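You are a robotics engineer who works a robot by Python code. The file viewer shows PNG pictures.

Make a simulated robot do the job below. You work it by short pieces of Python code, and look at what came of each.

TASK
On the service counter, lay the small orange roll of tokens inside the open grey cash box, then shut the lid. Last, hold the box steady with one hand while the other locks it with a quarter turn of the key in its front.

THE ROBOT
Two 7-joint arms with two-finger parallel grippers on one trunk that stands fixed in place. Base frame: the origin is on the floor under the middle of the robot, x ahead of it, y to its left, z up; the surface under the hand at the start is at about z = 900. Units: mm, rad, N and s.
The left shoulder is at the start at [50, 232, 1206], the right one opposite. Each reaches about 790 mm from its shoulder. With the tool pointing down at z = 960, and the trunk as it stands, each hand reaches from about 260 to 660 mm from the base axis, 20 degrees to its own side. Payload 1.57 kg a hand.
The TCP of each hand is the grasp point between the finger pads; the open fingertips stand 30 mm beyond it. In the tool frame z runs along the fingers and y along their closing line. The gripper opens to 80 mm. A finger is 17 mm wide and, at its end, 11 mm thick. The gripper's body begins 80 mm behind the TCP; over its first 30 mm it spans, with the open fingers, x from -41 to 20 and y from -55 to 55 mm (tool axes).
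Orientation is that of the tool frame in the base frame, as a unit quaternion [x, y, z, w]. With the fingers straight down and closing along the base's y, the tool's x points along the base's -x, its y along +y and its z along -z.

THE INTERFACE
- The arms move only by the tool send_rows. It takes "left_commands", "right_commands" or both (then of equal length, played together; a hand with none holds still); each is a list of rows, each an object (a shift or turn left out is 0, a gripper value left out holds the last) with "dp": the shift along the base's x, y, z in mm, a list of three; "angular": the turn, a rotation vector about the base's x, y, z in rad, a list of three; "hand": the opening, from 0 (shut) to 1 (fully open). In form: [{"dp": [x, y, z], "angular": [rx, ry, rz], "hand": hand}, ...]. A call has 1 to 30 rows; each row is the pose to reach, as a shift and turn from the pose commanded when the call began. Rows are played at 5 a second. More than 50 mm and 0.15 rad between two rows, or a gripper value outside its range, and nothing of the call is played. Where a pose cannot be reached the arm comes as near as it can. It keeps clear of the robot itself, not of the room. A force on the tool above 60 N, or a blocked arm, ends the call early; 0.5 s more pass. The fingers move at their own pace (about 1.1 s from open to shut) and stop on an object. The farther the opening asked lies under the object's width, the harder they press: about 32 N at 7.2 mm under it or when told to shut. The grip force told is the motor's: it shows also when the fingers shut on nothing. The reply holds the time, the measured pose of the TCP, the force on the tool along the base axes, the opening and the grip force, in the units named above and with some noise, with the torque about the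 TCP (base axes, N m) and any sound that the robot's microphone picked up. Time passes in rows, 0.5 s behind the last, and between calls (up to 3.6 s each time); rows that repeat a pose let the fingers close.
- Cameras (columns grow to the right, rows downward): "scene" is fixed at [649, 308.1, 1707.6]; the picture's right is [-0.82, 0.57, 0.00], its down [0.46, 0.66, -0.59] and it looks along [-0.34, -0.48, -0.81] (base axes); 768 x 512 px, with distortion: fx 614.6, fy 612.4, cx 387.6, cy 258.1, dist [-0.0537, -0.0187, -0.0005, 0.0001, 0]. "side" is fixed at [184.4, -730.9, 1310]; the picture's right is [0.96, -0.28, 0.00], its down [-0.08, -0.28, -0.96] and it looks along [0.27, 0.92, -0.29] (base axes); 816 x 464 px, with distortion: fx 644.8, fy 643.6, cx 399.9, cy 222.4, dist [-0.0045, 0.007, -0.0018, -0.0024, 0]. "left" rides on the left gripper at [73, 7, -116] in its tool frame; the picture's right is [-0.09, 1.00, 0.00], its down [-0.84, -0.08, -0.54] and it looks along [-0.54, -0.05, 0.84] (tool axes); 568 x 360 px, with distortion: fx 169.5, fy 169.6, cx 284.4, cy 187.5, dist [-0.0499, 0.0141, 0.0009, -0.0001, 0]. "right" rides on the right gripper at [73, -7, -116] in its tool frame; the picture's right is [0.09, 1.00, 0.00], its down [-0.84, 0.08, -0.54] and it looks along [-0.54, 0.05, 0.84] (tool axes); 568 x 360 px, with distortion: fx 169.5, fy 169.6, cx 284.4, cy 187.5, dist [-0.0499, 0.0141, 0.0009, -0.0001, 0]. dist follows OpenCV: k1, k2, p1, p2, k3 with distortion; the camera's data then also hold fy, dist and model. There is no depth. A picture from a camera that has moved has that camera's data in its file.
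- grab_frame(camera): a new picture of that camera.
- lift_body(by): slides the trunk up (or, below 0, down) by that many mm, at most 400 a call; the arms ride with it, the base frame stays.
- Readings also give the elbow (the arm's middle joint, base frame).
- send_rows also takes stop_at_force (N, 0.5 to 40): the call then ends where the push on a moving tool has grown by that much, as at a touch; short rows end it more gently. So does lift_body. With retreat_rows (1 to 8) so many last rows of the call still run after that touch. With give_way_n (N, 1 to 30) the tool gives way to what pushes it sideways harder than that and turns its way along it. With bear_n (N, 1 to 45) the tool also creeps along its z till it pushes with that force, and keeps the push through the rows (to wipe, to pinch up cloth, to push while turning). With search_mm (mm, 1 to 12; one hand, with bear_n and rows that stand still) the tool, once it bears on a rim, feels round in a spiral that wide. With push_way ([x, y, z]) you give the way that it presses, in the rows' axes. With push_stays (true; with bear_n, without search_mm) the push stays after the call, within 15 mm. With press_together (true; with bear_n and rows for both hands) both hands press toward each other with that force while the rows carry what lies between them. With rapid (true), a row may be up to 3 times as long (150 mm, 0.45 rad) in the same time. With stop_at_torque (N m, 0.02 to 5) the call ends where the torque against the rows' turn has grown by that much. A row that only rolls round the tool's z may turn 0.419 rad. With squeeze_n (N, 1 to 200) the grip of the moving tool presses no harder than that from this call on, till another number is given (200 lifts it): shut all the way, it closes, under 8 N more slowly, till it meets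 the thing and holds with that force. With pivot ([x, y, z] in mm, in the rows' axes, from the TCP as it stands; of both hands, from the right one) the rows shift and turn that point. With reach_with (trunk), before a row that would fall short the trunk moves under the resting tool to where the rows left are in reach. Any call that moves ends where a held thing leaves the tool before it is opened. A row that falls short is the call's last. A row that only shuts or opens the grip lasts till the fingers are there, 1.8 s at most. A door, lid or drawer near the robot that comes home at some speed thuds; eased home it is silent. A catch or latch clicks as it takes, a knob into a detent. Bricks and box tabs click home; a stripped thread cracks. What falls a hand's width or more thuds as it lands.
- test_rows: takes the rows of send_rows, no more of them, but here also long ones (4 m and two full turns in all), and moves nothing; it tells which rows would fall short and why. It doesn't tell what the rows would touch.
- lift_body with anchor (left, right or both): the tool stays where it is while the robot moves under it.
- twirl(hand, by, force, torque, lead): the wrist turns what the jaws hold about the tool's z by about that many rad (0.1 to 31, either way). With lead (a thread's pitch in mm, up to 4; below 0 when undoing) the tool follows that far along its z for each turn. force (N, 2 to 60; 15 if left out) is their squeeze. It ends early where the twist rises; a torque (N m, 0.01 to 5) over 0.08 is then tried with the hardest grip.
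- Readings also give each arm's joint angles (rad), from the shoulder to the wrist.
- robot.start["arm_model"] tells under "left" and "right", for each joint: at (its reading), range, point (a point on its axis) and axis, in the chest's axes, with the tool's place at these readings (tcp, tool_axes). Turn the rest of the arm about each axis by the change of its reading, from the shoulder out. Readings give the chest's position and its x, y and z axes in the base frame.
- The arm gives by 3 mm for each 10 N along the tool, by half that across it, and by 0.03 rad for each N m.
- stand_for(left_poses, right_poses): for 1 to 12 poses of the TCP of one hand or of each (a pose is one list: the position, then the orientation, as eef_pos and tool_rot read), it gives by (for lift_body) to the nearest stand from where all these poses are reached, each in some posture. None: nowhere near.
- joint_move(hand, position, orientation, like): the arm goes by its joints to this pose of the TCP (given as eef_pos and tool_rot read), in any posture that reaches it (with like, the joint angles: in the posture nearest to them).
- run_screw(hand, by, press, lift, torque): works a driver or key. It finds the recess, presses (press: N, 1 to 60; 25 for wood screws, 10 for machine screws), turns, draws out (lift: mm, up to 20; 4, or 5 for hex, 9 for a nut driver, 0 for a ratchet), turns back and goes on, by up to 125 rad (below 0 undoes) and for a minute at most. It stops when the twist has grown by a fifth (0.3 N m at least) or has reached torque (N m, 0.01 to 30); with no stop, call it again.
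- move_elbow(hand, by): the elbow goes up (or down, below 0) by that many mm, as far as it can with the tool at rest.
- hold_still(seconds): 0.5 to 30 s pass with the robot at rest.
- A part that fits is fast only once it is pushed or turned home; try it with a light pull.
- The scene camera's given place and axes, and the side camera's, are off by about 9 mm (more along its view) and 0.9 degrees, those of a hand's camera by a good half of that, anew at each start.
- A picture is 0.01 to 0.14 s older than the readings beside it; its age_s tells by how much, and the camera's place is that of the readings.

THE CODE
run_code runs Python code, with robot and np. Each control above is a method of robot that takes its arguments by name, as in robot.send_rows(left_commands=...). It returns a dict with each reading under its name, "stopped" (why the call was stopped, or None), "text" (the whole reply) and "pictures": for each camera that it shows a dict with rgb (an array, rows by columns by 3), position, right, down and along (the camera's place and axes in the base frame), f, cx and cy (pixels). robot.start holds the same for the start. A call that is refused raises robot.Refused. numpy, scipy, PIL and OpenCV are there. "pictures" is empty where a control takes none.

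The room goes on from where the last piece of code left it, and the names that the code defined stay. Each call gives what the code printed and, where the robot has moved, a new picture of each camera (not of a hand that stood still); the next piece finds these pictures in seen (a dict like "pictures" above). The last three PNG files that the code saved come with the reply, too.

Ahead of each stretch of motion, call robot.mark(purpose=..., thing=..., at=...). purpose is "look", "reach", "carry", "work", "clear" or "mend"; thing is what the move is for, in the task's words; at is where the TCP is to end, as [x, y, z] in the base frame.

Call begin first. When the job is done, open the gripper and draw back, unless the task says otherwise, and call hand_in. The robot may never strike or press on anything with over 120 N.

Request:
begin()

```text
The code runs in /workdir/runs/start0.
time: 0.0
left_eef_pos: [398.3, 100.9, 1293.8]
left_tool_rot: [0.0, 1.0, 0.0, 0.0]
left_wrist_force: [-0.6, 0.4, -0.4]
left_torque: [-0.01, -0.04, 0.03]
left_finger_gap: 80.1
left_grasp_force: 0.0
left_joint angles: [2.199, 0.386, -1.447, 1.36, -1.031, 2.011, -2.005]
left_elbow: [274.7, 323.9, 1372.9]
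right_eef_pos: [413.4, -231.8, 1282.7]
right_tool_rot: [0.001, 1.0, -0.001, 0.001]
right_wrist_force: [0.7, 0.1, 0.6]
right_torque: [-0.02, -0.01, 0.0]
right_finger_gap: 80.1
right_grasp_force: 0.1
right_joint angles: [2.309, 0.705, -1.679, 1.44, -1.038, 1.998, -2.318]
right_elbow: [227.6, -410.8, 1366.3]
trunk travel left (down, up): [-375.0, 68.0]
chest position: [-0.3, -0.2, 1207.0]
chest axes: [[1.0, 0.0, 0.0], [0.0, 1.0, 0.0], [0.0, 0.0, 1.0]]
at 0 s; pictures: scene, right, left, side
```

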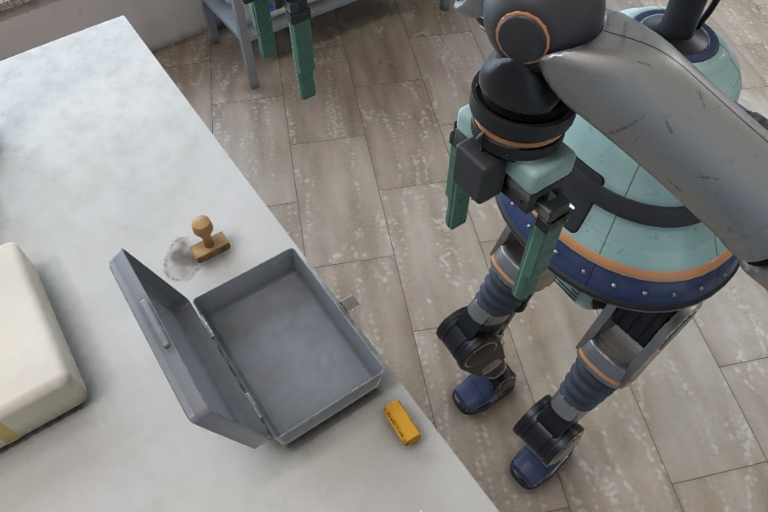

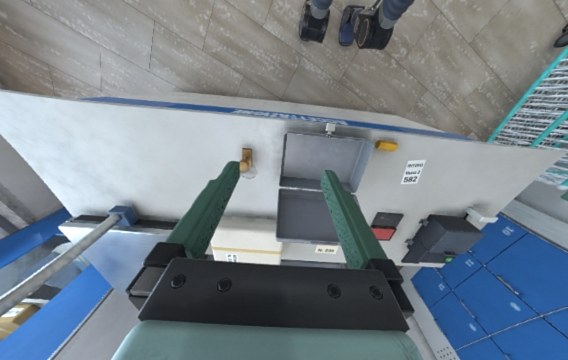

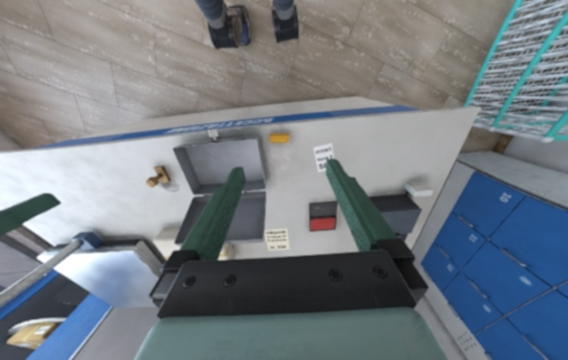

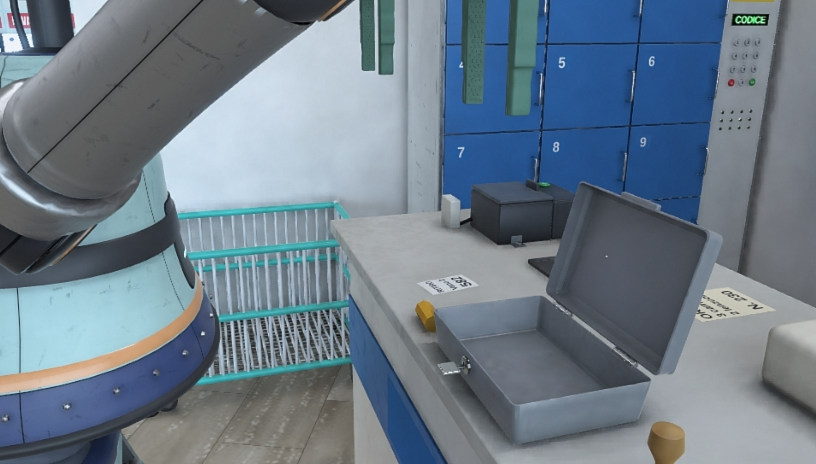

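```python
import cv2, json
from PIL import Image
from scipy.spatial.transform import Rotation as Rot
S=robot.start
print(S.keys())
for k,p in S['pictures'].items():
    print(k,{a:(b if a!='rgb' else b.shape) for a,b in p.items()})
print(json.dumps(S['arm_model'],default=lambda o:o.tolist()))
def crop(p,x0,y0,x1,y1,s,name,grid=20):
    im=cv2.resize(np.ascontiguousarray(p['rgb'][y0:y1,x0:x1]),None,fx=s,fy=s,interpolation=cv2.INTER_CUBIC)
    if grid:
        for x in range((x0//grid+1)*grid,x1,grid):
            X=int((x-x0+.5)*s); cv2.line(im,(X,0),(X,8),(255,0,0),1); cv2.putText(im,str(x),(X-12,20),0,0.35,(255,0,0),1)
        for y in range((y0//grid+1)*grid,y1,grid):
            Y=int((y-y0+.5)*s); cv2.line(im,(0,Y),(8,Y),(255,0,0),1); cv2.putText(im,str(y),(10,Y+4),0,0.35,(255,0,0),1)
    Image.fromarray(im).save(name)
P=S['pictures']
crop(P['scene'],90,200,450,470,3,'a.png')
crop(P['side'],400,160,740,464,3,'b.png')
crop(P['right'],220,100,440,260,5,'c.png')
```

```text
dict_keys(['stopped', 'text', 'time', 'left_eef_pos', 'left_tool_rot', 'left_wrist_force', 'left_torque', 'left_finger_gap', 'left_grasp_force', 'left_joint angles', 'left_elbow', 'right_eef_pos', 'right_tool_rot', 'right_wrist_force', 'right_torque', 'right_finger_gap', 'right_grasp_force', 'right_joint angles', 'right_elbow', 'trunk travel left (down, up)', 'chest position', 'chest axes', 'pictures', 'arm_model'])
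scene {'position': array([ 649. ,  308.1, 1707.6]), 'right': array([-0.8214,  0.5704,  0.    ]), 'down': array([ 0.4617,  0.6648, -0.5873]), 'along': array([-0.335 , -0.4824, -0.8094]), 'f': 614.6, 'cx': 387.6, 'cy': 258.1, 'fy': 612.4, 'dist': array([-0.0537, -0.0187, -0.0005,  0.0001,  0.    ]), 'model': 'radial', 'age_s': 0.105, 'rgb': (512, 768, 3)}
right {'position': array([ 340.6, -239.4, 1397.3]), 'right': array([-8.98e-02,  9.96e-01,  8.00e-04]), 'down': array([0.8363, 0.075 , 0.5431]), 'along': array([ 0.5409,  0.0495, -0.8397]), 'f': 169.5, 'cx': 284.4, 'cy': 187.5, 'fy': 169.6, 'dist': array([-0.0499,  0.0141,  0.0009, -0.0001,  0.    ]), 'model': 'radial', 'age_s': 0.056, 'rgb': (360, 568, 3)}
left {'position': array([ 326.1,  107.4, 1408.9]), 'right': array([ 0.0924,  0.9958, -0.0021]), 'down': array([ 0.836 , -0.0764,  0.5433]), 'along': array([ 0.5408, -0.0519, -0.8395]), 'f': 169.5, 'cx': 284.4, 'cy': 187.5, 'fy': 169.6, 'dist': array([-0.0499,  0.0141,  0.0009, -0.0001,  0.    ]), 'model': 'radial', 'age_s': 0.044, 'rgb': (360, 568, 3)}
side {'position': array([ 184.4, -730.9, 1310. ]), 'right': array([ 0.9597, -0.281 ,  0.    ]), 'down': array([-0.0814, -0.278 , -0.9571]), 'along': array([ 0.269 ,  0.9186, -0.2896]), 'f': 644.8, 'cx': 399.9, 'cy': 222.4, 'fy': 643.6, 'dist': array([-0.0045,  0.007 , -0.0018, -0.0024,  0.    ]), 'model': 'radial', 'age_s': 0.093, 'rgb': (464, 816, 3)}
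{"left": {"at": [2.19842, 0.38519, -1.44758, 1.35979, -1.03079, 2.00992, -2.00608], "range": [[-1.15192, 2.96706], [-0.40143, 2.56563], [-2.56563, 2.56563], [0.03491, 2.51327], [-2.86234, 2.86234], [-2.00713, 2.00713], [-3.00197, 3.00197]], "point": [[50.0, 167.7, 0.0], [50.0, 232.1, 0.0], [116.3, 265.3, 48.1], [275.5, 324.3, 166.6], [324.0, 260.7, 214.7], [398.0, 101.7, 297.2], [398.0, 101.7, 242.2]], "axis": [[0.0, -1.0, 0.0], [-0.5872, 0.0, 0.8094], [-0.7501, -0.3757, -0.5442], [0.6201, -0.1139, -0.7762], [-0.3817, 0.8206, -0.4254], [0.9067, 0.4218, 0.0001], [-0.0002, 0.0002, 1.0]], "slides": [false, false, false, false, false, false, false], "tcp": [398.0, 101.6, 87.2], "tool_axes": [[-1.0, -0.0001, -0.0002], [-0.0001, 1.0, -0.0002], [0.0002, -0.0002, -1.0]]}, "right": {"at": [2.30872, 0.70459, -1.67936, 1.44007, -1.03812, 1.99893, -2.3171], "range": [[-1.15192, 2.96706], [-0.40143, 2.56563], [-2.56563, 2.56563], [0.03491, 2.51327], [-2.86234, 2.86234], [-2.00713, 2.00713], [-3.00197, 3.00197]], "point": [[50.0, -167.7, 0.0], [50.0, -232.1, 0.0], [99.8, -289.3, 45.3], [227.0, -407.7, 158.0], [293.1, -361.7, 205.3], [412.9, -232.5, 286.1], [413.0, -232.5, 231.1]], "axis": [[0.0, -1.0, 0.0], [0.6728, 0.0, -0.7398], [0.5637, -0.6477, 0.5126], [-0.6169, 0.0826, 0.7827], [0.618, 0.6666, 0.4168], [-0.7331, 0.6801, -0.0008], [0.0018, 0.0007, -1.0]], "slides": [false, false, false, false, false, false, false], "tcp": [413.2, -232.4, 76.1], "tool_axes": [[-1.0, 0.0017, -0.0018], [0.0017, 1.0, 0.0007], [0.0018, 0.0007, -1.0]]}}
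at 0 s; pictures: a.png, b.png, c.png
```

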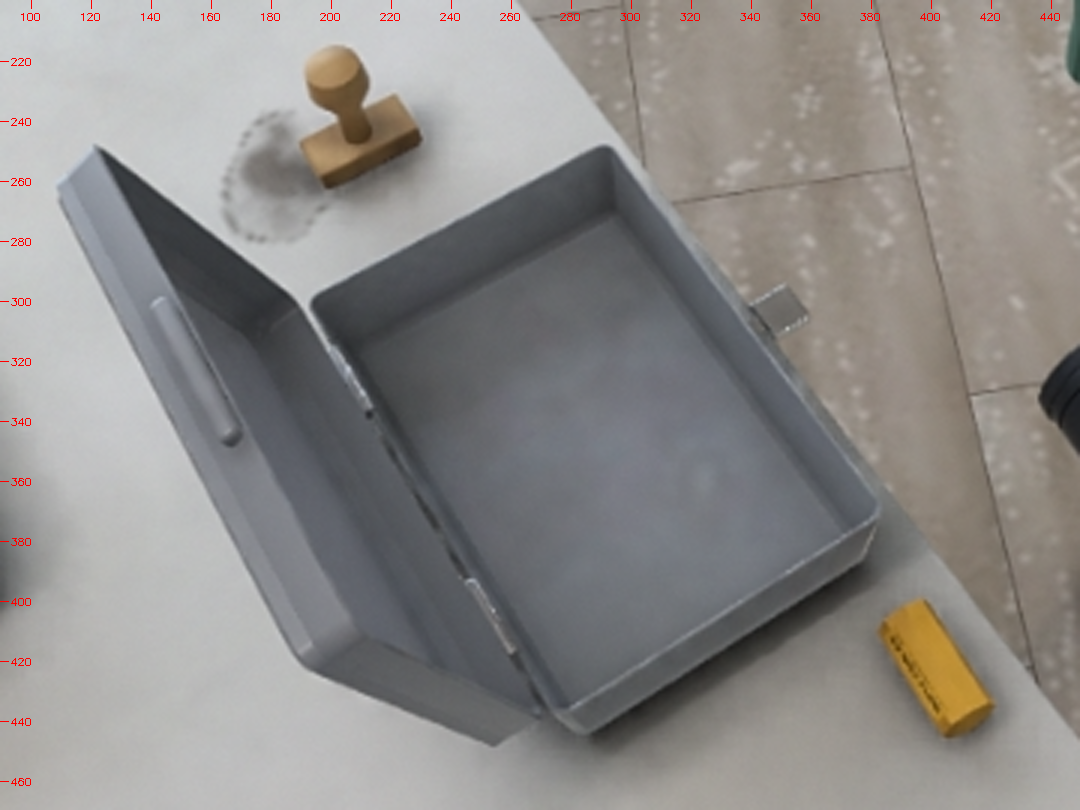

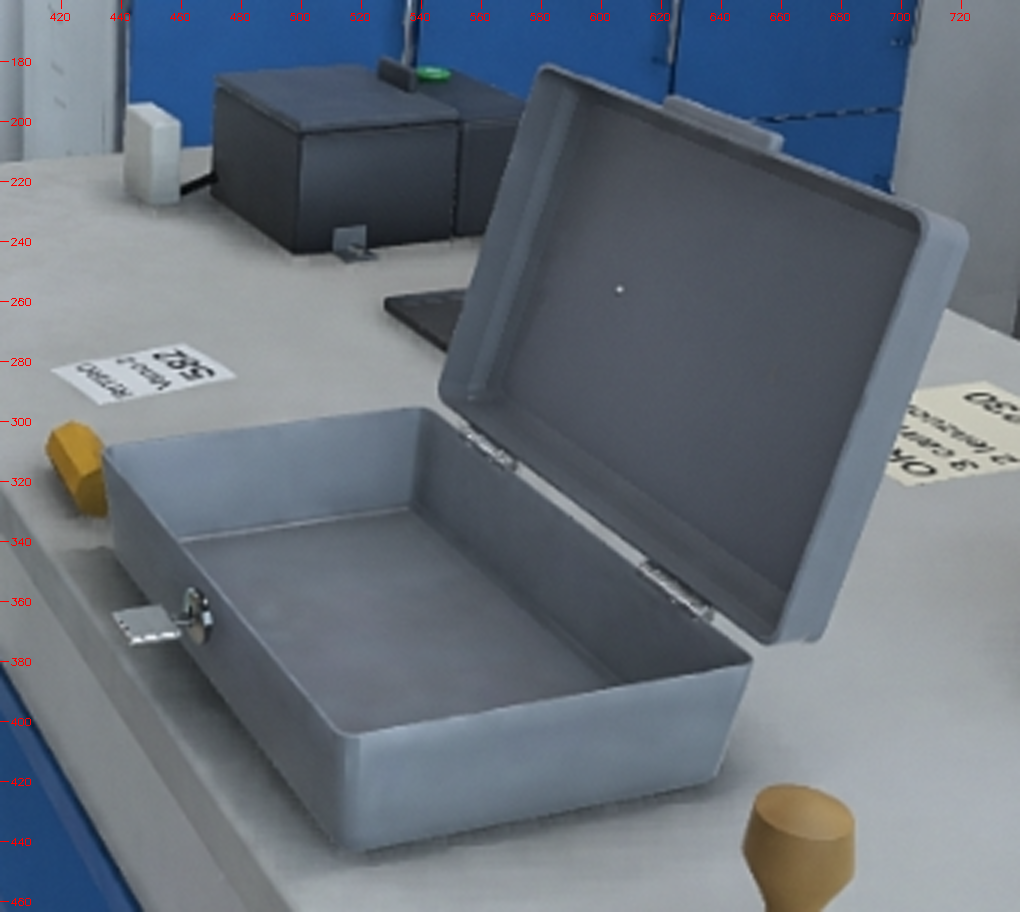

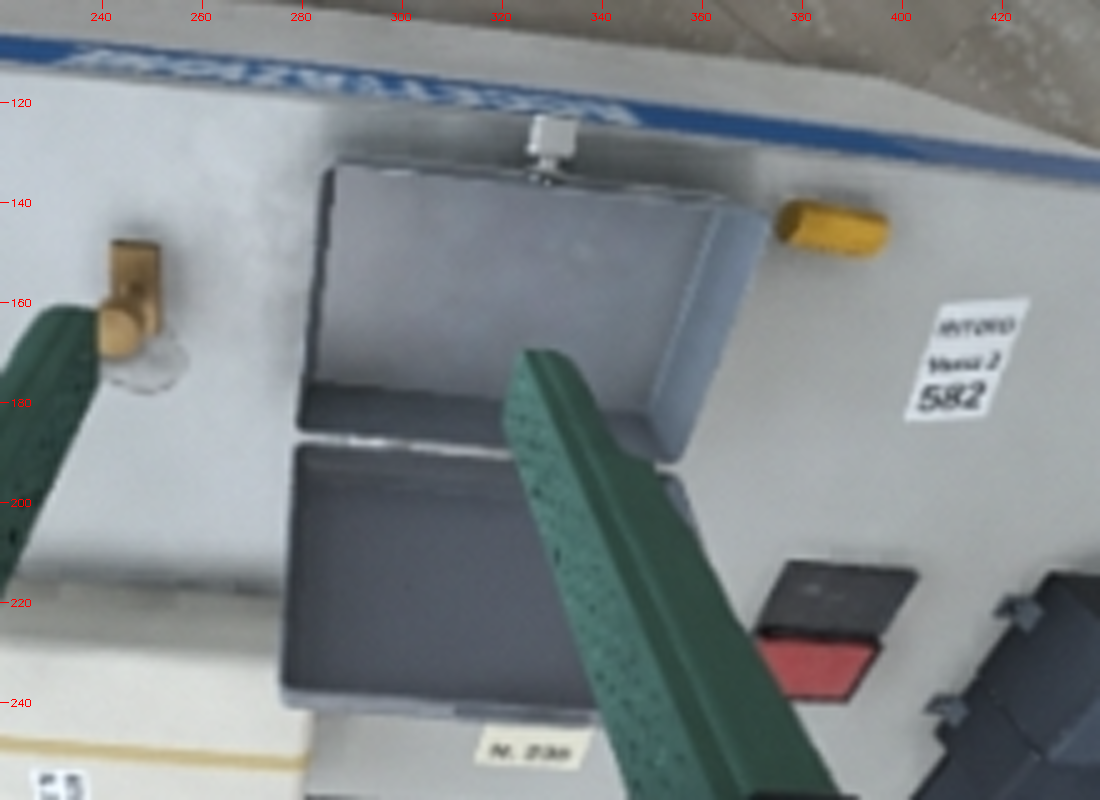

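```python
crop(P['left'],130,100,360,270,5,'a.png',10)
crop(P['scene'],230,0,600,320,3,'b.png')
crop(P['side'],330,0,570,140,4,'c.png')
```

```text
at 0 s; pictures: a.png, b.png, c.png
```

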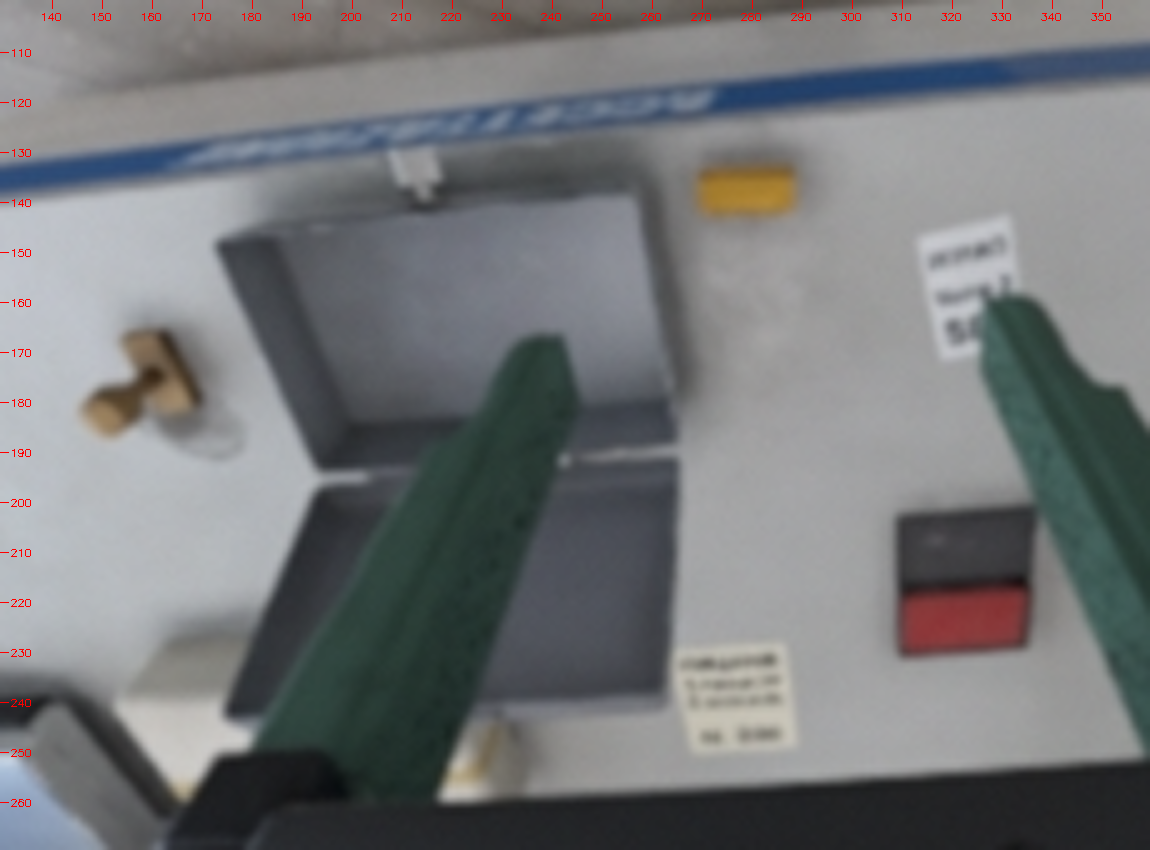

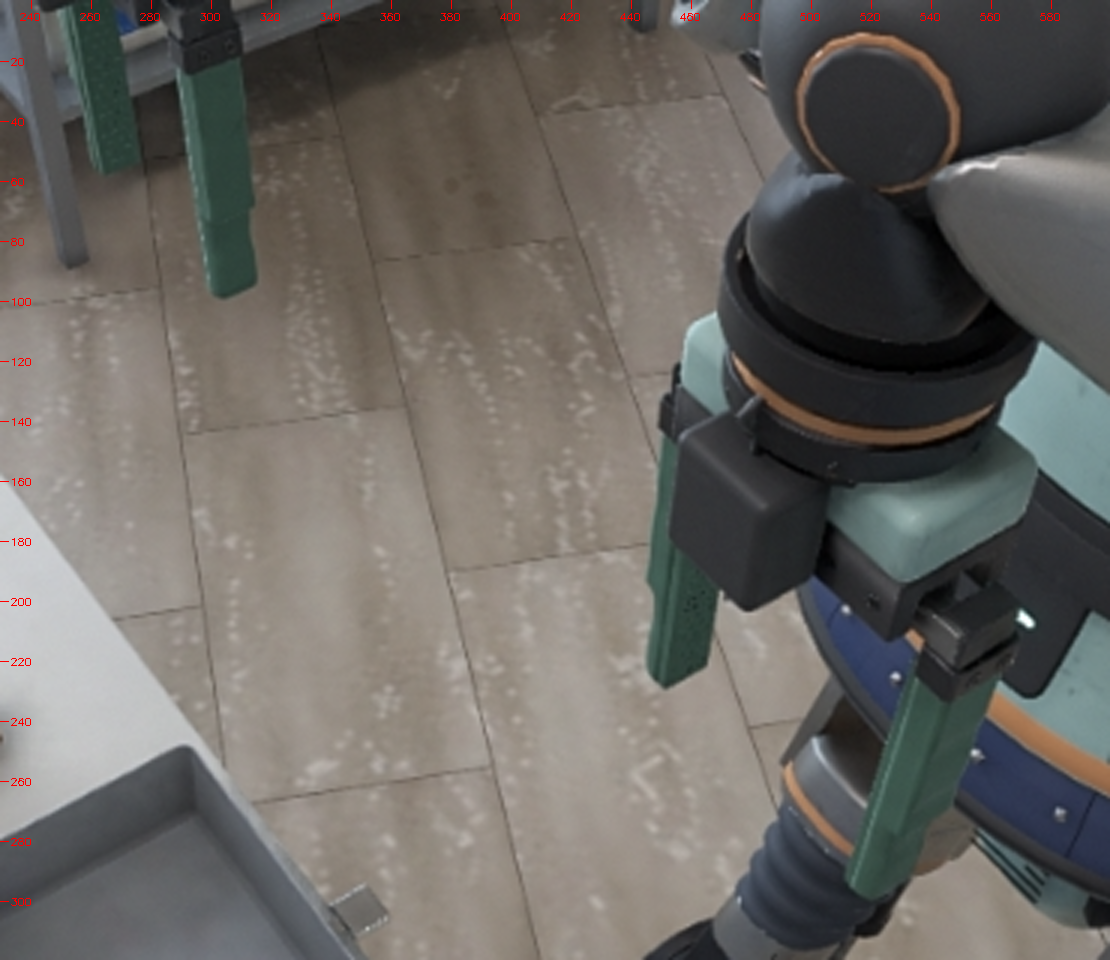

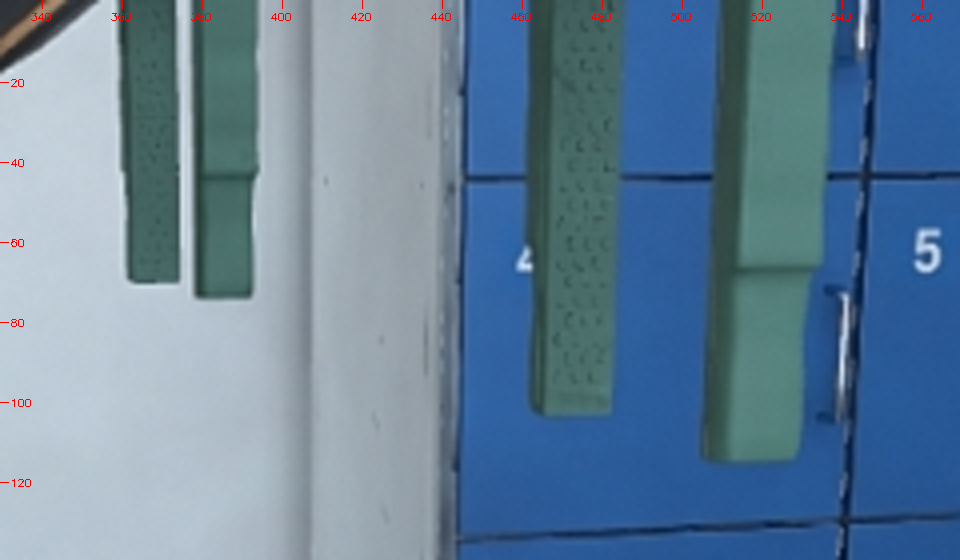

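```python
from scipy.optimize import least_squares
def camR(p):
    M=np.array([p['right'],p['down'],p['along']]).T
    u,_,vt=np.linalg.svd(M); return u@vt
def campose(p,c=None):
    R=camR(p); t=np.array(p['position'],float)
    if c is not None:
        t=t+R@c[:3]; R=R@Rot.from_rotvec(c[3:]).as_matrix()
    return R,t
def proj(p,X,c=None):
    R,t=campose(p,c); q=(np.atleast_2d(X)-t)@R
    x=q[:,0]/q[:,2]; y=q[:,1]/q[:,2]; k1,k2,p1,p2,k3=p['dist']; r=x*x+y*y
    f=1+k1*r+k2*r*r+k3*r**3
    xd=x*f+2*p1*x*y+p2*(r+2*x*x); yd=y*f+p1*(r+2*y*y)+2*p2*x*y
    return np.stack([p['f']*xd+p['cx'],p['fy']*yd+p['cy']],1)
def ray(p,uv,c=None):
    K=np.array([[p['f'],0,p['cx']],[0,p['fy'],p['cy']],[0,0,1]])
    n=cv2.undistortPoints(np.array([[uv]],float),K,np.array(p['dist'],float))[0,0]
    R,t=campose(p,c); d=R@np.array([n[0],n[1],1]); return t,d/np.linalg.norm(d)
def onz(p,uv,z,c=None):
    t,d=ray(p,uv,c); return t+d*(z-t[2])/d[2]
def tri(rs):
    A=sum(np.eye(3)-np.outer(d,d) for t,d in rs); b=sum((np.eye(3)-np.outer(d,d))@t for t,d in rs)
    return np.linalg.solve(A,b)
def cv(x0,y0,s): return lambda X,Y:(x0+X/s-.5,y0+Y/s-.5)
sc=cv(90,200,3); sd=cv(400,160,3); rg=cv(220,100,5); lf=cv(130,100,5); sc2=cv(230,0,3); sd2=cv(330,0,4)
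obs={
'FR':{'scene':sc(608,146),'side':sd(345,737),'right':rg(326,167),'left':lf(218,243)},
'FL':{'scene':sc(880,510),'side':sd(104,447),'right':rg(768,212),'left':lf(637,195)},
'BL':{'scene':sc(555,716),'side':sd(425,408),'right':rg(678,462),'left':lf(677,441)},
'BR':{'scene':sc(311,300),'side':sd(752,658),'right':rg(298,430),'left':lf(316,470)},
'key':{'scene':sc(780,310),'side':sd(146,623),'right':rg(553,135),'left':lf(416,166)},
'roll':{'scene':sc(937,668),'right':rg(833,229),'left':lf(747,191),'side':sd(84,469)},
'stamp':{'scene':sc(335,66),'side':sd(803,810),'right':rg(117,332),'left':lf(102,414)},
'lidR':{'scene':sc(97,147),'side':sd(921,212),'right':rg(283,686),'left':lf(226,714)},
'lidL':{'scene':sc(360,635),'side':sd(543,67),'left':lf(665,690)},
'tabR':{'scene':sc(159,300),'side':sd(779,137)},
'tabL':{'scene':sc(231,434),'side':sd(672,98)},
'n1':{'side':sd(101,404),'right':rg(940,302),'left':lf(917,238)},
'n2':{'side':sd(51,370),'right':rg(1030,298),'left':lf(1010,215)},
'n3':{'side':sd(236,376),'right':rg(905,421),'left':lf(942,361)},
}
known=[]
L=np.array(S['left_eef_pos']);Rr=np.array(S['right_eef_pos'])
known+=[('side',Rr+[0,40,-30],sd2(578,416)),('side',Rr+[0,-51,-30],sd2(760,462)),('side',L+[0,40,-30],sd2(154,282)),('side',L+[0,-51,-30],sd2(225,298)),
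('scene',L+[0,-40,-30],sc2(688,677)),('scene',L+[0,51,-30],sc2(892,888)),('scene',Rr+[0,51,-30],sc2(240,291)),('scene',Rr+[0,-40,-30],sc2(122,170))]
names=list(obs); cams=['scene','side','left','right']
X0={n:tri([ray(P[c],uv) for c,uv in obs[n].items()]) for n in names}
for c,X,uv in known: print(c,proj(P[c],X)[0].round(1),np.round(uv,1))
def res(v):
    C={c:v[6*i:6*i+6] for i,c in enumerate(cams)}; X=v[24:].reshape(-1,3); r=[]
    for i,n in enumerate(names):
        for c,uv in obs[n].items(): r+=list((proj(P[c],X[i],C[c])[0]-uv)/0.8)
    for c,Xk,uv in known: r+=list((proj(P[c],Xk,C[c])[0]-uv)/1.2)
    for c in cams:
        k=1 if c in('scene','side') else .55
        r+=list(C[c][:3]/(6*k))+list(C[c][3:]/(0.01*k))
    return np.array(r)
sol=least_squares(res,np.r_[np.zeros(24),np.concatenate([X0[n] for n in names])],x_scale='jac')
C={c:sol.x[6*i:6*i+6] for i,c in enumerate(cams)}; XX=dict(zip(names,sol.x[24:].reshape(-1,3)))
np.set_printoptions(suppress=True,precision=3,linewidth=160)
print(sol.cost,C)
for n in names: print(n,X0[n].round(1),XX[n].round(1),[ (proj(P[c],XX[n],C[c])[0]-uv).round(1).tolist() for c,uv in obs[n].items()])
```

```text
side [476.6  94.8] [474.  103.5]
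side [523.3 106.3] [519.5 115. ]
side [370.4  63.1] [368.  70.]
side [388.2  66.9] [385.8  74. ]
scene [458.5 236.9] [458.8 225.2]
scene [525.6 306.4] [526.8 295.5]
scene [311.1 109.2] [309.5  96.5]
scene [272.4  68.1] [270.2  56.2]
13.583005755361913 {'scene': array([ 0.615,  3.916,  6.819, -0.011, -0.   ,  0.002]), 'side': array([-1.135, -3.166, -3.429,  0.006,  0.006,  0.001]), 'left': array([ 1.492,  0.89 , -4.864, -0.001,  0.001,  0.   ]), 'right': array([ 4.523, -0.165, -2.822,  0.002,  0.004, -0.006])}
FR [ 453.4 -228.6  956.4] [ 455.4 -223.2  954.7] [[-0.4, 0.4], [-0.1, -0.2], [-0.3, -0.1], [-0.3, -0.8]]
FL [453.2  13.1 954. ] [455.7  19.  955.6] [[0.1, 0.1], [-0.2, 0.3], [0.6, 0.6], [-0.7, 0.4]]
BL [614.5  12.9 954. ] [617.8  19.2 955.1] [[0.6, -0.1], [0.6, 0.1], [-0.1, -0.1], [0.4, 0.6]]
BR [ 612.3 -229.5  958.4] [ 615.7 -223.5  957.4] [[0.3, -0.3], [0.3, 0.0], [0.2, -0.1], [0.6, 0.2]]
key [ 428.7 -109.2  937.3] [ 430.7 -102.9  936.8] [[-0.1, -0.1], [0.2, 0.0], [0.3, -0.2], [0.1, -0.3]]
roll [466.7  73.9 916.6] [468.5  80.4 916.8] [[-0.2, -0.0], [-0.2, -0.6], [0.5, -0.4], [0.2, -0.2]]
stamp [ 546.2 -334.5  979.4] [ 549.4 -330.1  977.5] [[-0.3, 0.2], [-0.3, 0.0], [-0.5, -0.1], [-0.0, 0.2]]
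lidR [ 660.6 -227.3 1118.1] [ 663.4 -221.6 1119.3] [[0.4, -0.0], [0.3, 0.3], [0.8, 0.7], [-0.5, 0.3]]
lidL [ 661.2   15.3 1113.5] [ 665.3   20.4 1116.8] [[-0.3, -0.1], [-0.5, 0.2], [0.1, 0.2]]
tabR [ 663.6 -147.3 1121.6] [ 670.4 -136.9 1123.8] [[-0.3, -0.1], [-0.3, 0.1]]
tabL [ 663.7  -80.  1120. ] [ 670.3  -69.7 1123.4] [[-0.1, -0.0], [-0.1, 0.0]]
n1 [513.7 179.  897.4] [512.2 179.9 905. ] [[-0.1, 0.0], [0.0, 0.1], [-0.0, 0.1]]
n2 [504.5 237.5 896.1] [502.8 238.  903.8] [[-0.0, -0.1], [-0.3, -0.2], [0.2, 0.0]]
n3 [600.9 195.6 898.5] [599.1 197.3 904.8] [[0.2, -0.2], [-0.2, -0.3], [0.2, -0.2]]
at 0 s; pictures: none, as the robot has not moved
```

```python
def avg(cam,n=8):
    ps=[robot.grab_frame(camera=cam)['pictures'][cam] for _ in range(n)]
    p=dict(ps[-1]); p['rgb']=np.mean([q['rgb'].astype(float) for q in ps],0).round().astype(np.uint8)
    for k in('position','right','down','along'): p[k]=np.mean([q[k] for q in ps],0)
    return p
A0={c:avg(c) for c in cams}
def multi(lst,name):
    ims=[]
    for (p,x0,y0,x1,y1,s) in lst:
        crop(p,x0,y0,x1,y1,s,'/tmp/t.png',10); ims.append(np.array(Image.open('/tmp/t.png')))
    H=max(i.shape[0] for i in ims)
    Image.fromarray(np.hstack([np.pad(i,((0,H-i.shape[0]),(0,0),(0,0))) for i in ims])).save(name)
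multi([(A0['scene'],370,390,430,455,10),(A0['scene'],320,280,380,330,10)],'a.png')
multi([(A0['side'],610,175,670,235,10),(A0['scene'],125,290,185,360,10)],'b.png')
multi([(A0['side'],405,290,465,345,10),(A0['side'],425,340,485,390,10)],'c.png')
for uv in [(124,16),(230,160),(440,441),(497,511)]: print(onz(P['scene'],uv,903,C['scene']))
print(robot.grab_frame(camera='side')['text'])
```

```text
[  431.283 -1055.615   903.   ]
[ 435.062 -497.479  903.   ]
[438.984 126.487 903.   ]
[435.486 238.196 903.   ]
taken
at 0 s; pictures: b.png, t.png, c.png
```

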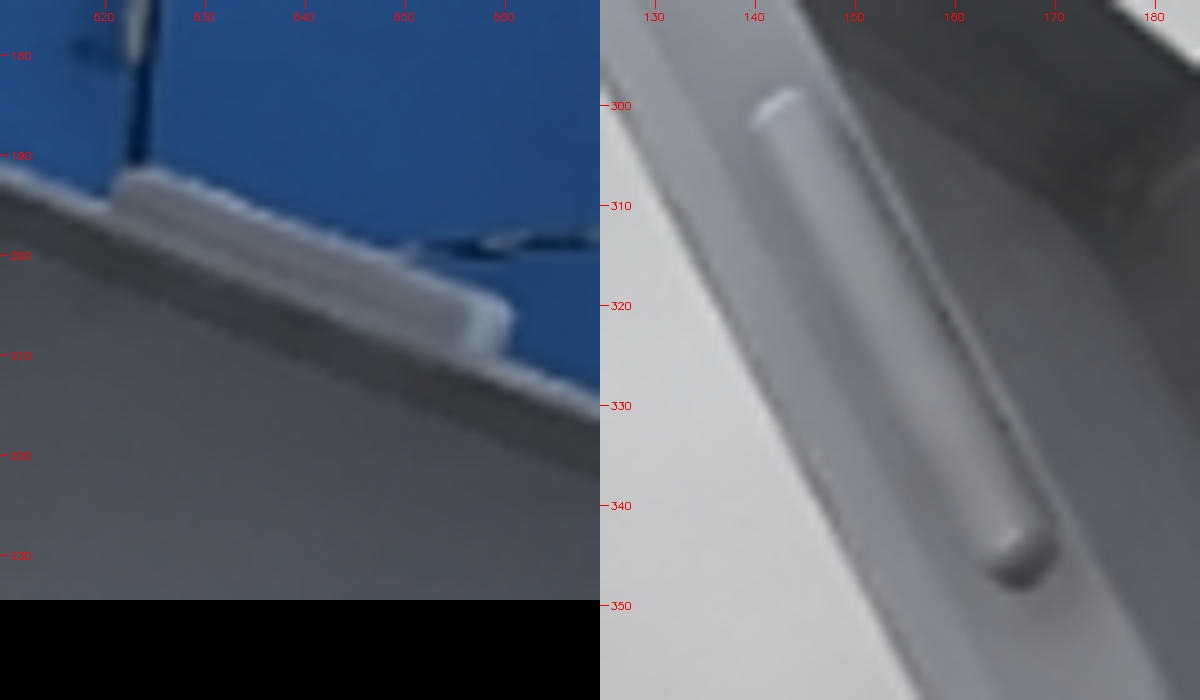

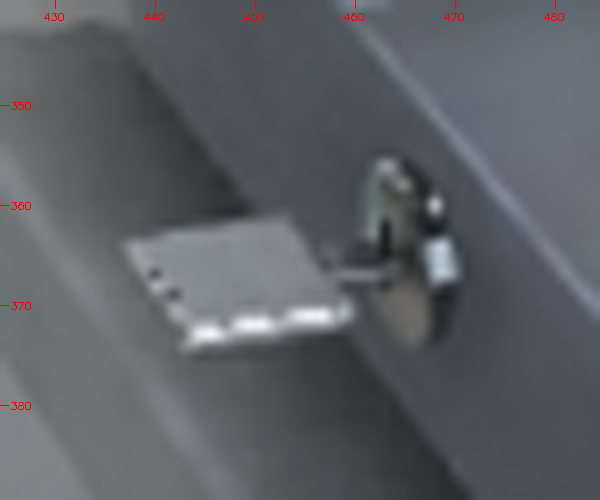

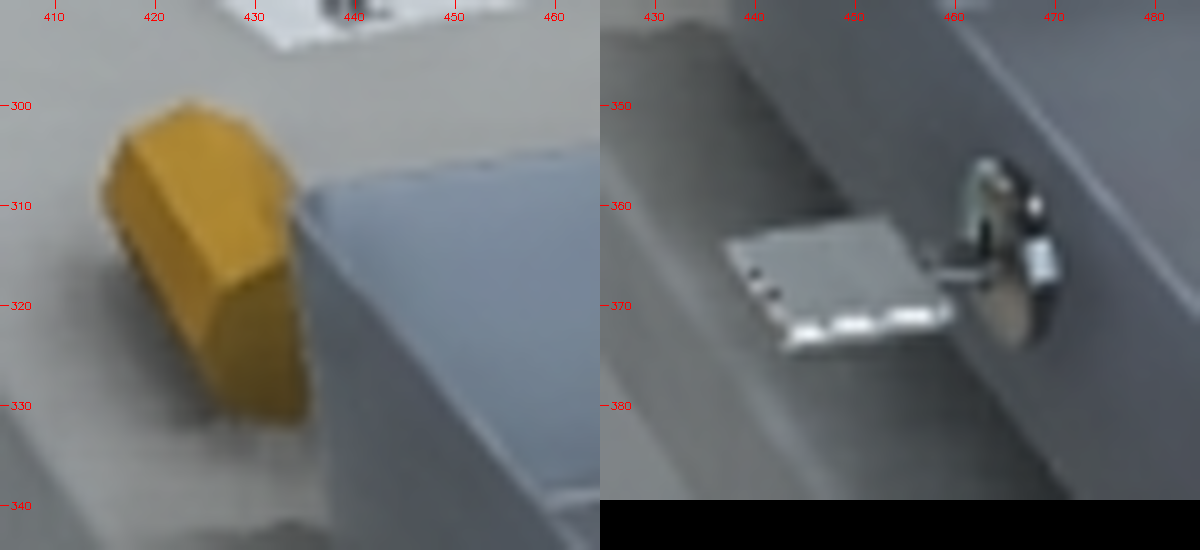

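View /workdir/runs/start0/a.png

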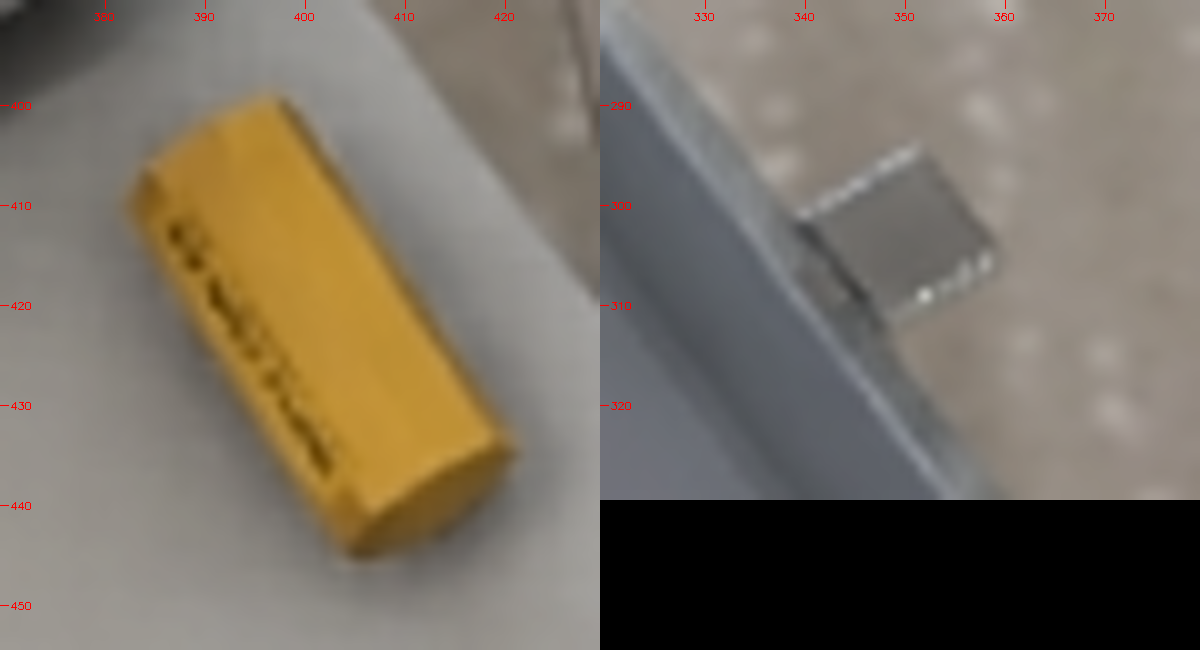

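```python
def multi(lst,name):
    ims=[]
    for (p,x0,y0,x1,y1,s) in lst:
        crop(p,x0,y0,x1,y1,s,'/tmp/t.bmp',10 if s>=5 else 20); ims.append(np.array(Image.open('/tmp/t.bmp')))
    H=max(i.shape[0] for i in ims)
    Image.fromarray(np.hstack([np.pad(i,((0,H-i.shape[0]),(0,0),(0,0))) for i in ims])).save(name)
a=cv(370,390,10)
for uv in [a(283,93),a(520,452),a(122,207),a(348,556)]: print('roll',onz(P['scene'],uv,917,C['scene']))
a=cv(320,280,10); b=cv(425,340,10)
for u,v in [(a(318,145),b(186,340)),(a(402,257),b(122,243)),(a(283,319),b(288,216)),(a(196,214),b(353,309))]:
    print('key',tri([ray(P['scene'],u,C['scene']),ray(P['side'],v,C['side'])]))
a=cv(125,290,10); b=cv(610,175,10)
for u,v in [(a(175,103),b(497,298)),(a(410,550),b(140,166))]:
    print('tabtop',tri([ray(P['scene'],u,C['scene']),ray(P['side'],v,C['side'])]))
print('lid outer R',tri([ray(P['scene'],sc(57,190),C['scene']),ray(P['side'],sd(969,232),C['side'])]))
def Rz_y(z,y):
    z=np.array(z,float);z/=np.linalg.norm(z);y=np.array(y,float);y-=z*(y@z);y/=np.linalg.norm(y)
    return Rot.from_matrix(np.array([np.cross(y,z),y,z]).T)
def pose(p,R): return [float(v) for v in list(p)+list(R.as_quat())]
def sf(hand,lst):
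    try:
        r=robot.stand_for(**{hand+'_poses':[pose(p,R) for p,R in lst]}); return r['text']
    except robot.Refused as e: return 'REF '+str(e)
for hand in('left','right'):
    for y in([0,0,1],[0,1,0],[0,0,-1],[0,-1,0]):
        print(hand,y,sf(hand,[([408,-103,937],Rz_y([1,0,0],y))]))
for y in([1,0,0],[-1,0,0]):
    print('roll',y,sf('left',[([468,80,937],Rz_y([0,0,-1],y)),([530,-50,940],Rz_y([0,0,-1],y))]))
```

```text
roll [453.745  50.929 917.   ]
roll [457.263 109.176 917.   ]
roll [480.686  51.847 917.   ]
roll [483.683 107.582 917.   ]
key [ 420.045 -114.198  936.362]
key [420.527 -91.095 936.557]
key [440.826 -91.877 937.388]
key [ 440.954 -114.023  936.855]
tabtop [ 670.963 -136.129 1124.606]
tabtop [ 671.082  -68.962 1124.586]
lid outer R [ 685.552 -220.022 1109.7  ]
left [0, 0, 1] by: -200.0
left [0, 1, 0] by: -300.0
left [0, 0, -1] by: -200.0
left [0, -1, 0] by: 0.0
right [0, 0, 1] by: None
right [0, 1, 0] by: None
right [0, 0, -1] by: 0.0
right [0, -1, 0] by: 0.0
roll [1, 0, 0] by: None
roll [-1, 0, 0] by: None
at 0 s; pictures: scene, side
```

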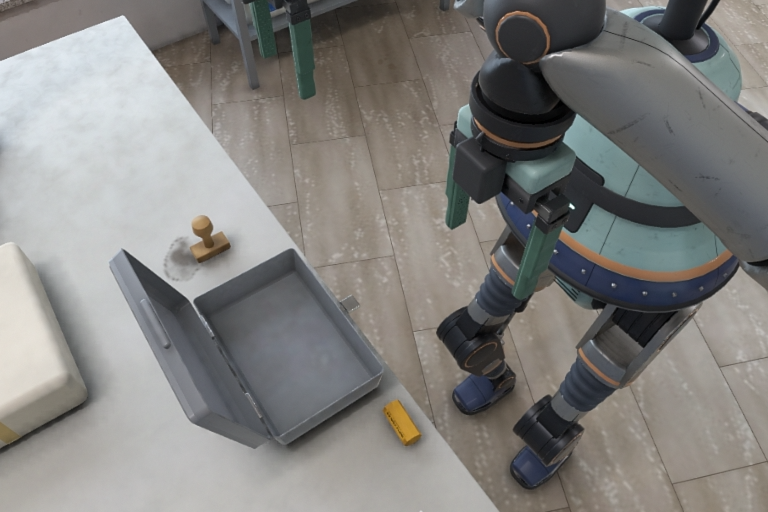

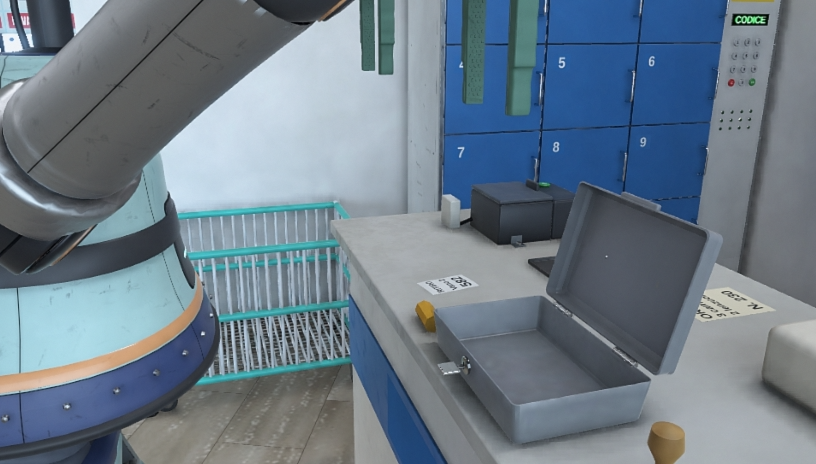

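```python
AM=S['arm_model']
def fk(hand,q,chest=np.array([0,0,1207.]),full=False):
    m=AM[hand]; R=np.eye(3); t=np.zeros(3); pts=[]; axs=[]
    for i in range(7):
        a=np.array(m['axis'][i]); a=a/np.linalg.norm(a); p=np.array(m['point'][i])
        pts.append(R@p+t+chest); axs.append(R@a)
        Ri=cv2.Rodrigues(a*(q[i]-m['at'][i]))[0]
        t=t+R@(p-Ri@p); R=R@Ri
    T=R@np.array(m['tcp'])+t+chest; TR=R@np.array(m['tool_axes']).T
    return (T,TR,np.array(pts),np.array(axs)) if full else (T,TR)
def ik(hand,p,R,q0,chest=np.array([0,0,1207.]),w=0.5):
    rg_=np.array(AM[hand]['range']); Rm=R.as_matrix(); q0=np.clip(q0,rg_[:,0]+1e-4,rg_[:,1]-1e-4)
    def f(q):
        T,TR=fk(hand,q,chest); return np.r_[T-p,200*Rot.from_matrix(TR@Rm.T).as_rotvec(),w*(q-q0)]
    s=least_squares(f,q0,bounds=(rg_[:,0],rg_[:,1]),max_nfev=60); return s.x,np.linalg.norm(s.fun[:6])
def rowsto(p0,R0,lst):
    out=[]
    for e in lst:
        r={'dp':[float(v) for v in np.array(e[0])-p0],'angular':[float(v) for v in (e[1]*R0.inv()).as_rotvec()]}
        if len(e)>2 and e[2] is not None: r['hand']=float(e[2])
        out.append(r)
    return out
cur={h:(np.array(S[h+'_eef_pos']),Rot.from_quat(S[h+'_tool_rot'])) for h in('left','right')}
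def test(hand,lst):
    try: return robot.test_rows(**{hand+'_commands':rowsto(*cur[hand],lst)})['text']
    except robot.Refused as e: return 'REF '+str(e)
for h in('left','right'):
    pts=np.array(AM[h]['point']); print(np.linalg.norm(pts[3]-pts[1]),np.linalg.norm(pts[5]-pts[3]))
    print(fk(h,np.zeros(7),full=True))
for y in([1,0,0],[-1,0,0]):
    R=Rz_y([0,0,-1],y)
    print(y,test('left',[([468,80,1050],R),([468,80,937],R),([468,80,1020],R),([500,-30,1020],R),([500,-30,940],R)]))
```

```text
295.13835738514234 285.6805383640965
(array([ 49.92 , 231.937, 417.569]), array([[-1.,  0., -0.],
       [ 0.,  1., -0.],
       [ 0., -0., -1.]]), array([[  50.   ,  167.7  , 1207.   ],
       [  50.   ,  232.1  , 1207.   ],
       [  50.   ,  232.091, 1118.617],
       [  70.031,  232.051,  912.543],
       [  50.02 ,  232.06 ,  821.382],
       [  49.948,  232.011,  627.569],
       [  49.959,  232.014,  572.569]]), array([[ 0., -1.,  0.],
       [ 1.,  0., -0.],
       [-0.,  0.,  1.],
       [-0., -1.,  0.],
       [ 0.,  0.,  1.],
       [-0., -1.,  0.],
       [ 0.,  0.,  1.]]))
295.17513445410674 285.76819277169386
(array([  50.018, -232.058,  417.434]), array([[-1., -0.,  0.],
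       [-0.,  1., -0.],
       [-0., -0., -1.]]), array([[  50.   , -167.7  , 1207.   ],
       [  50.   , -232.1  , 1207.   ],
       [  50.015, -232.074, 1118.66 ],
       [  69.997, -232.032,  912.504],
       [  50.011, -232.077,  821.273],
       [  50.029, -232.07 ,  627.435],
       [  50.067, -232.045,  572.435]]), array([[ 0., -1.,  0.],
       [-1.,  0., -0.],
       [ 0.,  0., -1.],
       [ 0., -1., -0.],
       [ 0., -0., -1.],
       [ 0., -1.,  0.],
       [ 0., -0., -1.]]))
[1, 0, 0] left hand would fall short: row 1, 2, 3, 4, 5 (row 1: joint 6, 7 at its end (1 is at the shoulder); short by 81.0 mm and 0.506 rad; another posture of the arm reaches the last pose; with reach_with the robot looks for a place from which the rows are in reach)
[-1, 0, 0] every row is in reach
at 0 s; pictures: scene, side
```

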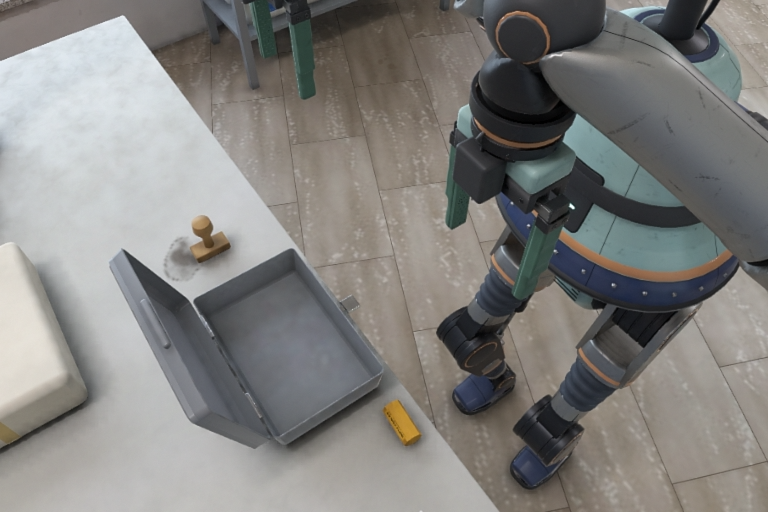

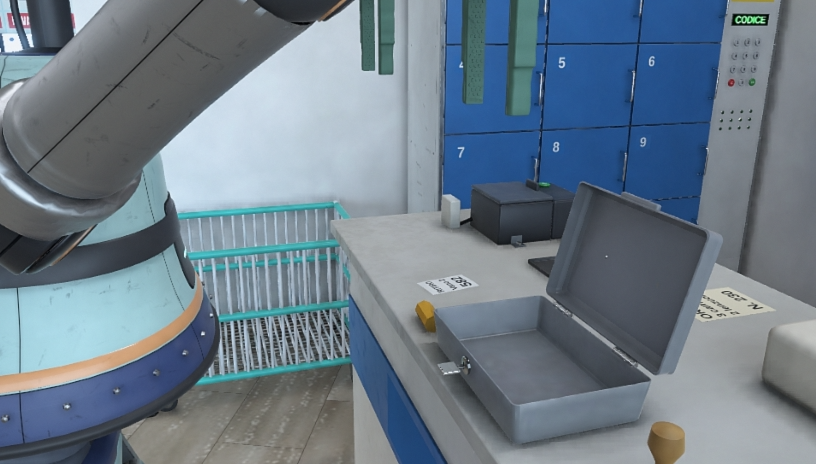

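```python
def Rp(th,sgn=1,yaw=0):
    th=np.radians(th); d=[np.cos(th),0,-np.sin(th)]; y=sgn*np.array([-np.sin(th),0,-np.cos(th)])
    return Rot.from_euler('z',yaw,degrees=True)*Rz_y(d,y)
RX=lambda a:Rot.from_euler('x',a,degrees=True)
for sgn in(1,-1):
    base=[([560,-150,1220],Rp(65,sgn)),([665,-125,1125],Rp(58,sgn)),([560,-125,1120],Rp(45,sgn)),([470,-125,1050],Rp(20,sgn)),([420,-125,975],Rp(0,sgn)),([408,-125,975],Rp(0,sgn)),([408,-103,937],Rp(0,sgn))]
    print(sgn,test('right',base))
    for s in(1,-1):
        print('  turn',s,test('right',base+[([408,-103,937],RX(s*a)*Rp(0,sgn)) for a in(15,30,45,60,75,90)]))
q=np.array(S['right_joint angles'])
for sgn in(1,-1):
    q=np.array(S['right_joint angles'])
    for p,R in [([560,-150,1220],Rp(65,sgn)),([665,-125,1125],Rp(58,sgn)),([560,-125,1120],Rp(45,sgn)),([470,-125,1050],Rp(20,sgn)),([420,-125,975],Rp(0,sgn)),([408,-103,937],Rp(0,sgn))]:
        q,e=ik('right',np.array(p,float),R,q); print(sgn,p,q,round(e,1),fk('right',q,full=True)[2][3])
```

```text
1 right hand would fall short: row 1, 2, 3, 4, 5, 6, 7 (row 1: joint 6, 7 at its end (1 is at the shoulder); short by 93.0 mm and 0.838 rad; another posture of the arm reaches the last pose; with reach_with the robot looks for a place from which the rows are in reach)
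  turn 1 right hand would fall short: row 1, 2, 3, 4, 5, 6, 7, 8, 9, 10, 11, 12, 13 (row 1: joint 6, 7 at its end (1 is at the shoulder); short by 93.0 mm and 0.838 rad; another posture of the arm reaches the last pose; with reach_with the robot looks for a place from which the rows are in reach)
  turn -1 right hand would fall short: row 1, 2, 3, 4, 5, 6, 7, 8, 9, 10, 11, 12, 13 (row 1: joint 6, 7 at its end (1 is at the shoulder); short by 93.0 mm and 0.838 rad; another posture of the arm reaches the last pose; with reach_with the robot looks for a place from which the rows are in reach)
-1 right hand would fall short: row 5, 6, 7 (row 5: joint 3, 5 at its end (1 is at the shoulder); short by 71.0 mm and 0.297 rad; another posture of the arm reaches the last pose; with reach_with the robot looks for a place from which the rows are in reach)
  turn 1 right hand would fall short: row 5, 6, 7, 8, 9, 10, 11, 12, 13 (row 5: joint 3, 5 at its end (1 is at the shoulder); short by 71.0 mm and 0.297 rad; another posture of the arm reaches the last pose; with reach_with the robot looks for a place from which the rows are in reach)
  turn -1 right hand would fall short: row 5, 6, 7, 8, 9, 10, 11, 12, 13 (row 5: joint 3, 5 at its end (1 is at the shoulder); short by 71.0 mm and 0.297 rad; another posture of the arm reaches the last pose; with reach_with the robot looks for a place from which the rows are in reach)
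1 [560, -150, 1220] [ 2.686  0.27  -2.566  1.919 -1.629  0.648 -3.002] 99.2 [ 191.215 -300.179 1457.103]
1 [665, -125, 1125] [ 2.279  0.165 -2.566  1.528 -1.827  0.554 -3.002] 73.9 [ 282.966 -269.753 1384.304]
1 [560, -125, 1120] [ 2.493  0.222 -2.566  1.866 -1.799  0.616 -3.002] 5.1 [ 238.293 -286.284 1427.765]
1 [470, -125, 1050] [ 2.157  0.238 -2.528  2.346 -2.782  1.447 -2.175] 0.0 [ 299.677 -290.215 1353.327]
1 [420, -125, 975] [ 1.731 -0.009 -2.566  2.217 -2.862  2.007 -2.008] 39.2 [ 343.276 -218.499 1237.53 ]
1 [408, -103, 937] [ 1.607 -0.079 -2.566  2.102 -2.862  2.007 -2.01 ] 43.4 [ 343.125 -197.931 1200.857]
-1 [560, -150, 1220] [ 2.18   0.479 -1.825  1.366 -1.383  1.433 -0.716] 0.0 [ 274.59  -350.536 1357.534]
-1 [665, -125, 1125] [ 1.923  0.275 -1.906  1.032 -1.546  1.135 -0.785] 0.0 [ 323.132 -293.813 1300.372]
-1 [560, -125, 1120] [ 2.01   0.581 -1.904  1.845 -2.024  1.171 -0.164] 0.0 [ 285.004 -377.874 1310.205]
-1 [470, -125, 1050] [ 1.983  0.434 -2.353  2.347 -2.862  1.529  0.716] 0.0 [ 305.91  -342.969 1303.674]
-1 [420, -125, 975] [ 1.731 -0.009 -2.566  2.218 -2.862  2.007  1.133] 39.2 [ 343.277 -218.618 1237.572]
-1 [408, -103, 937] [ 1.607 -0.079 -2.566  2.102 -2.862  2.007  1.132] 43.4 [ 343.14  -198.045 1200.905]
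at 0 s; pictures: scene, side
```

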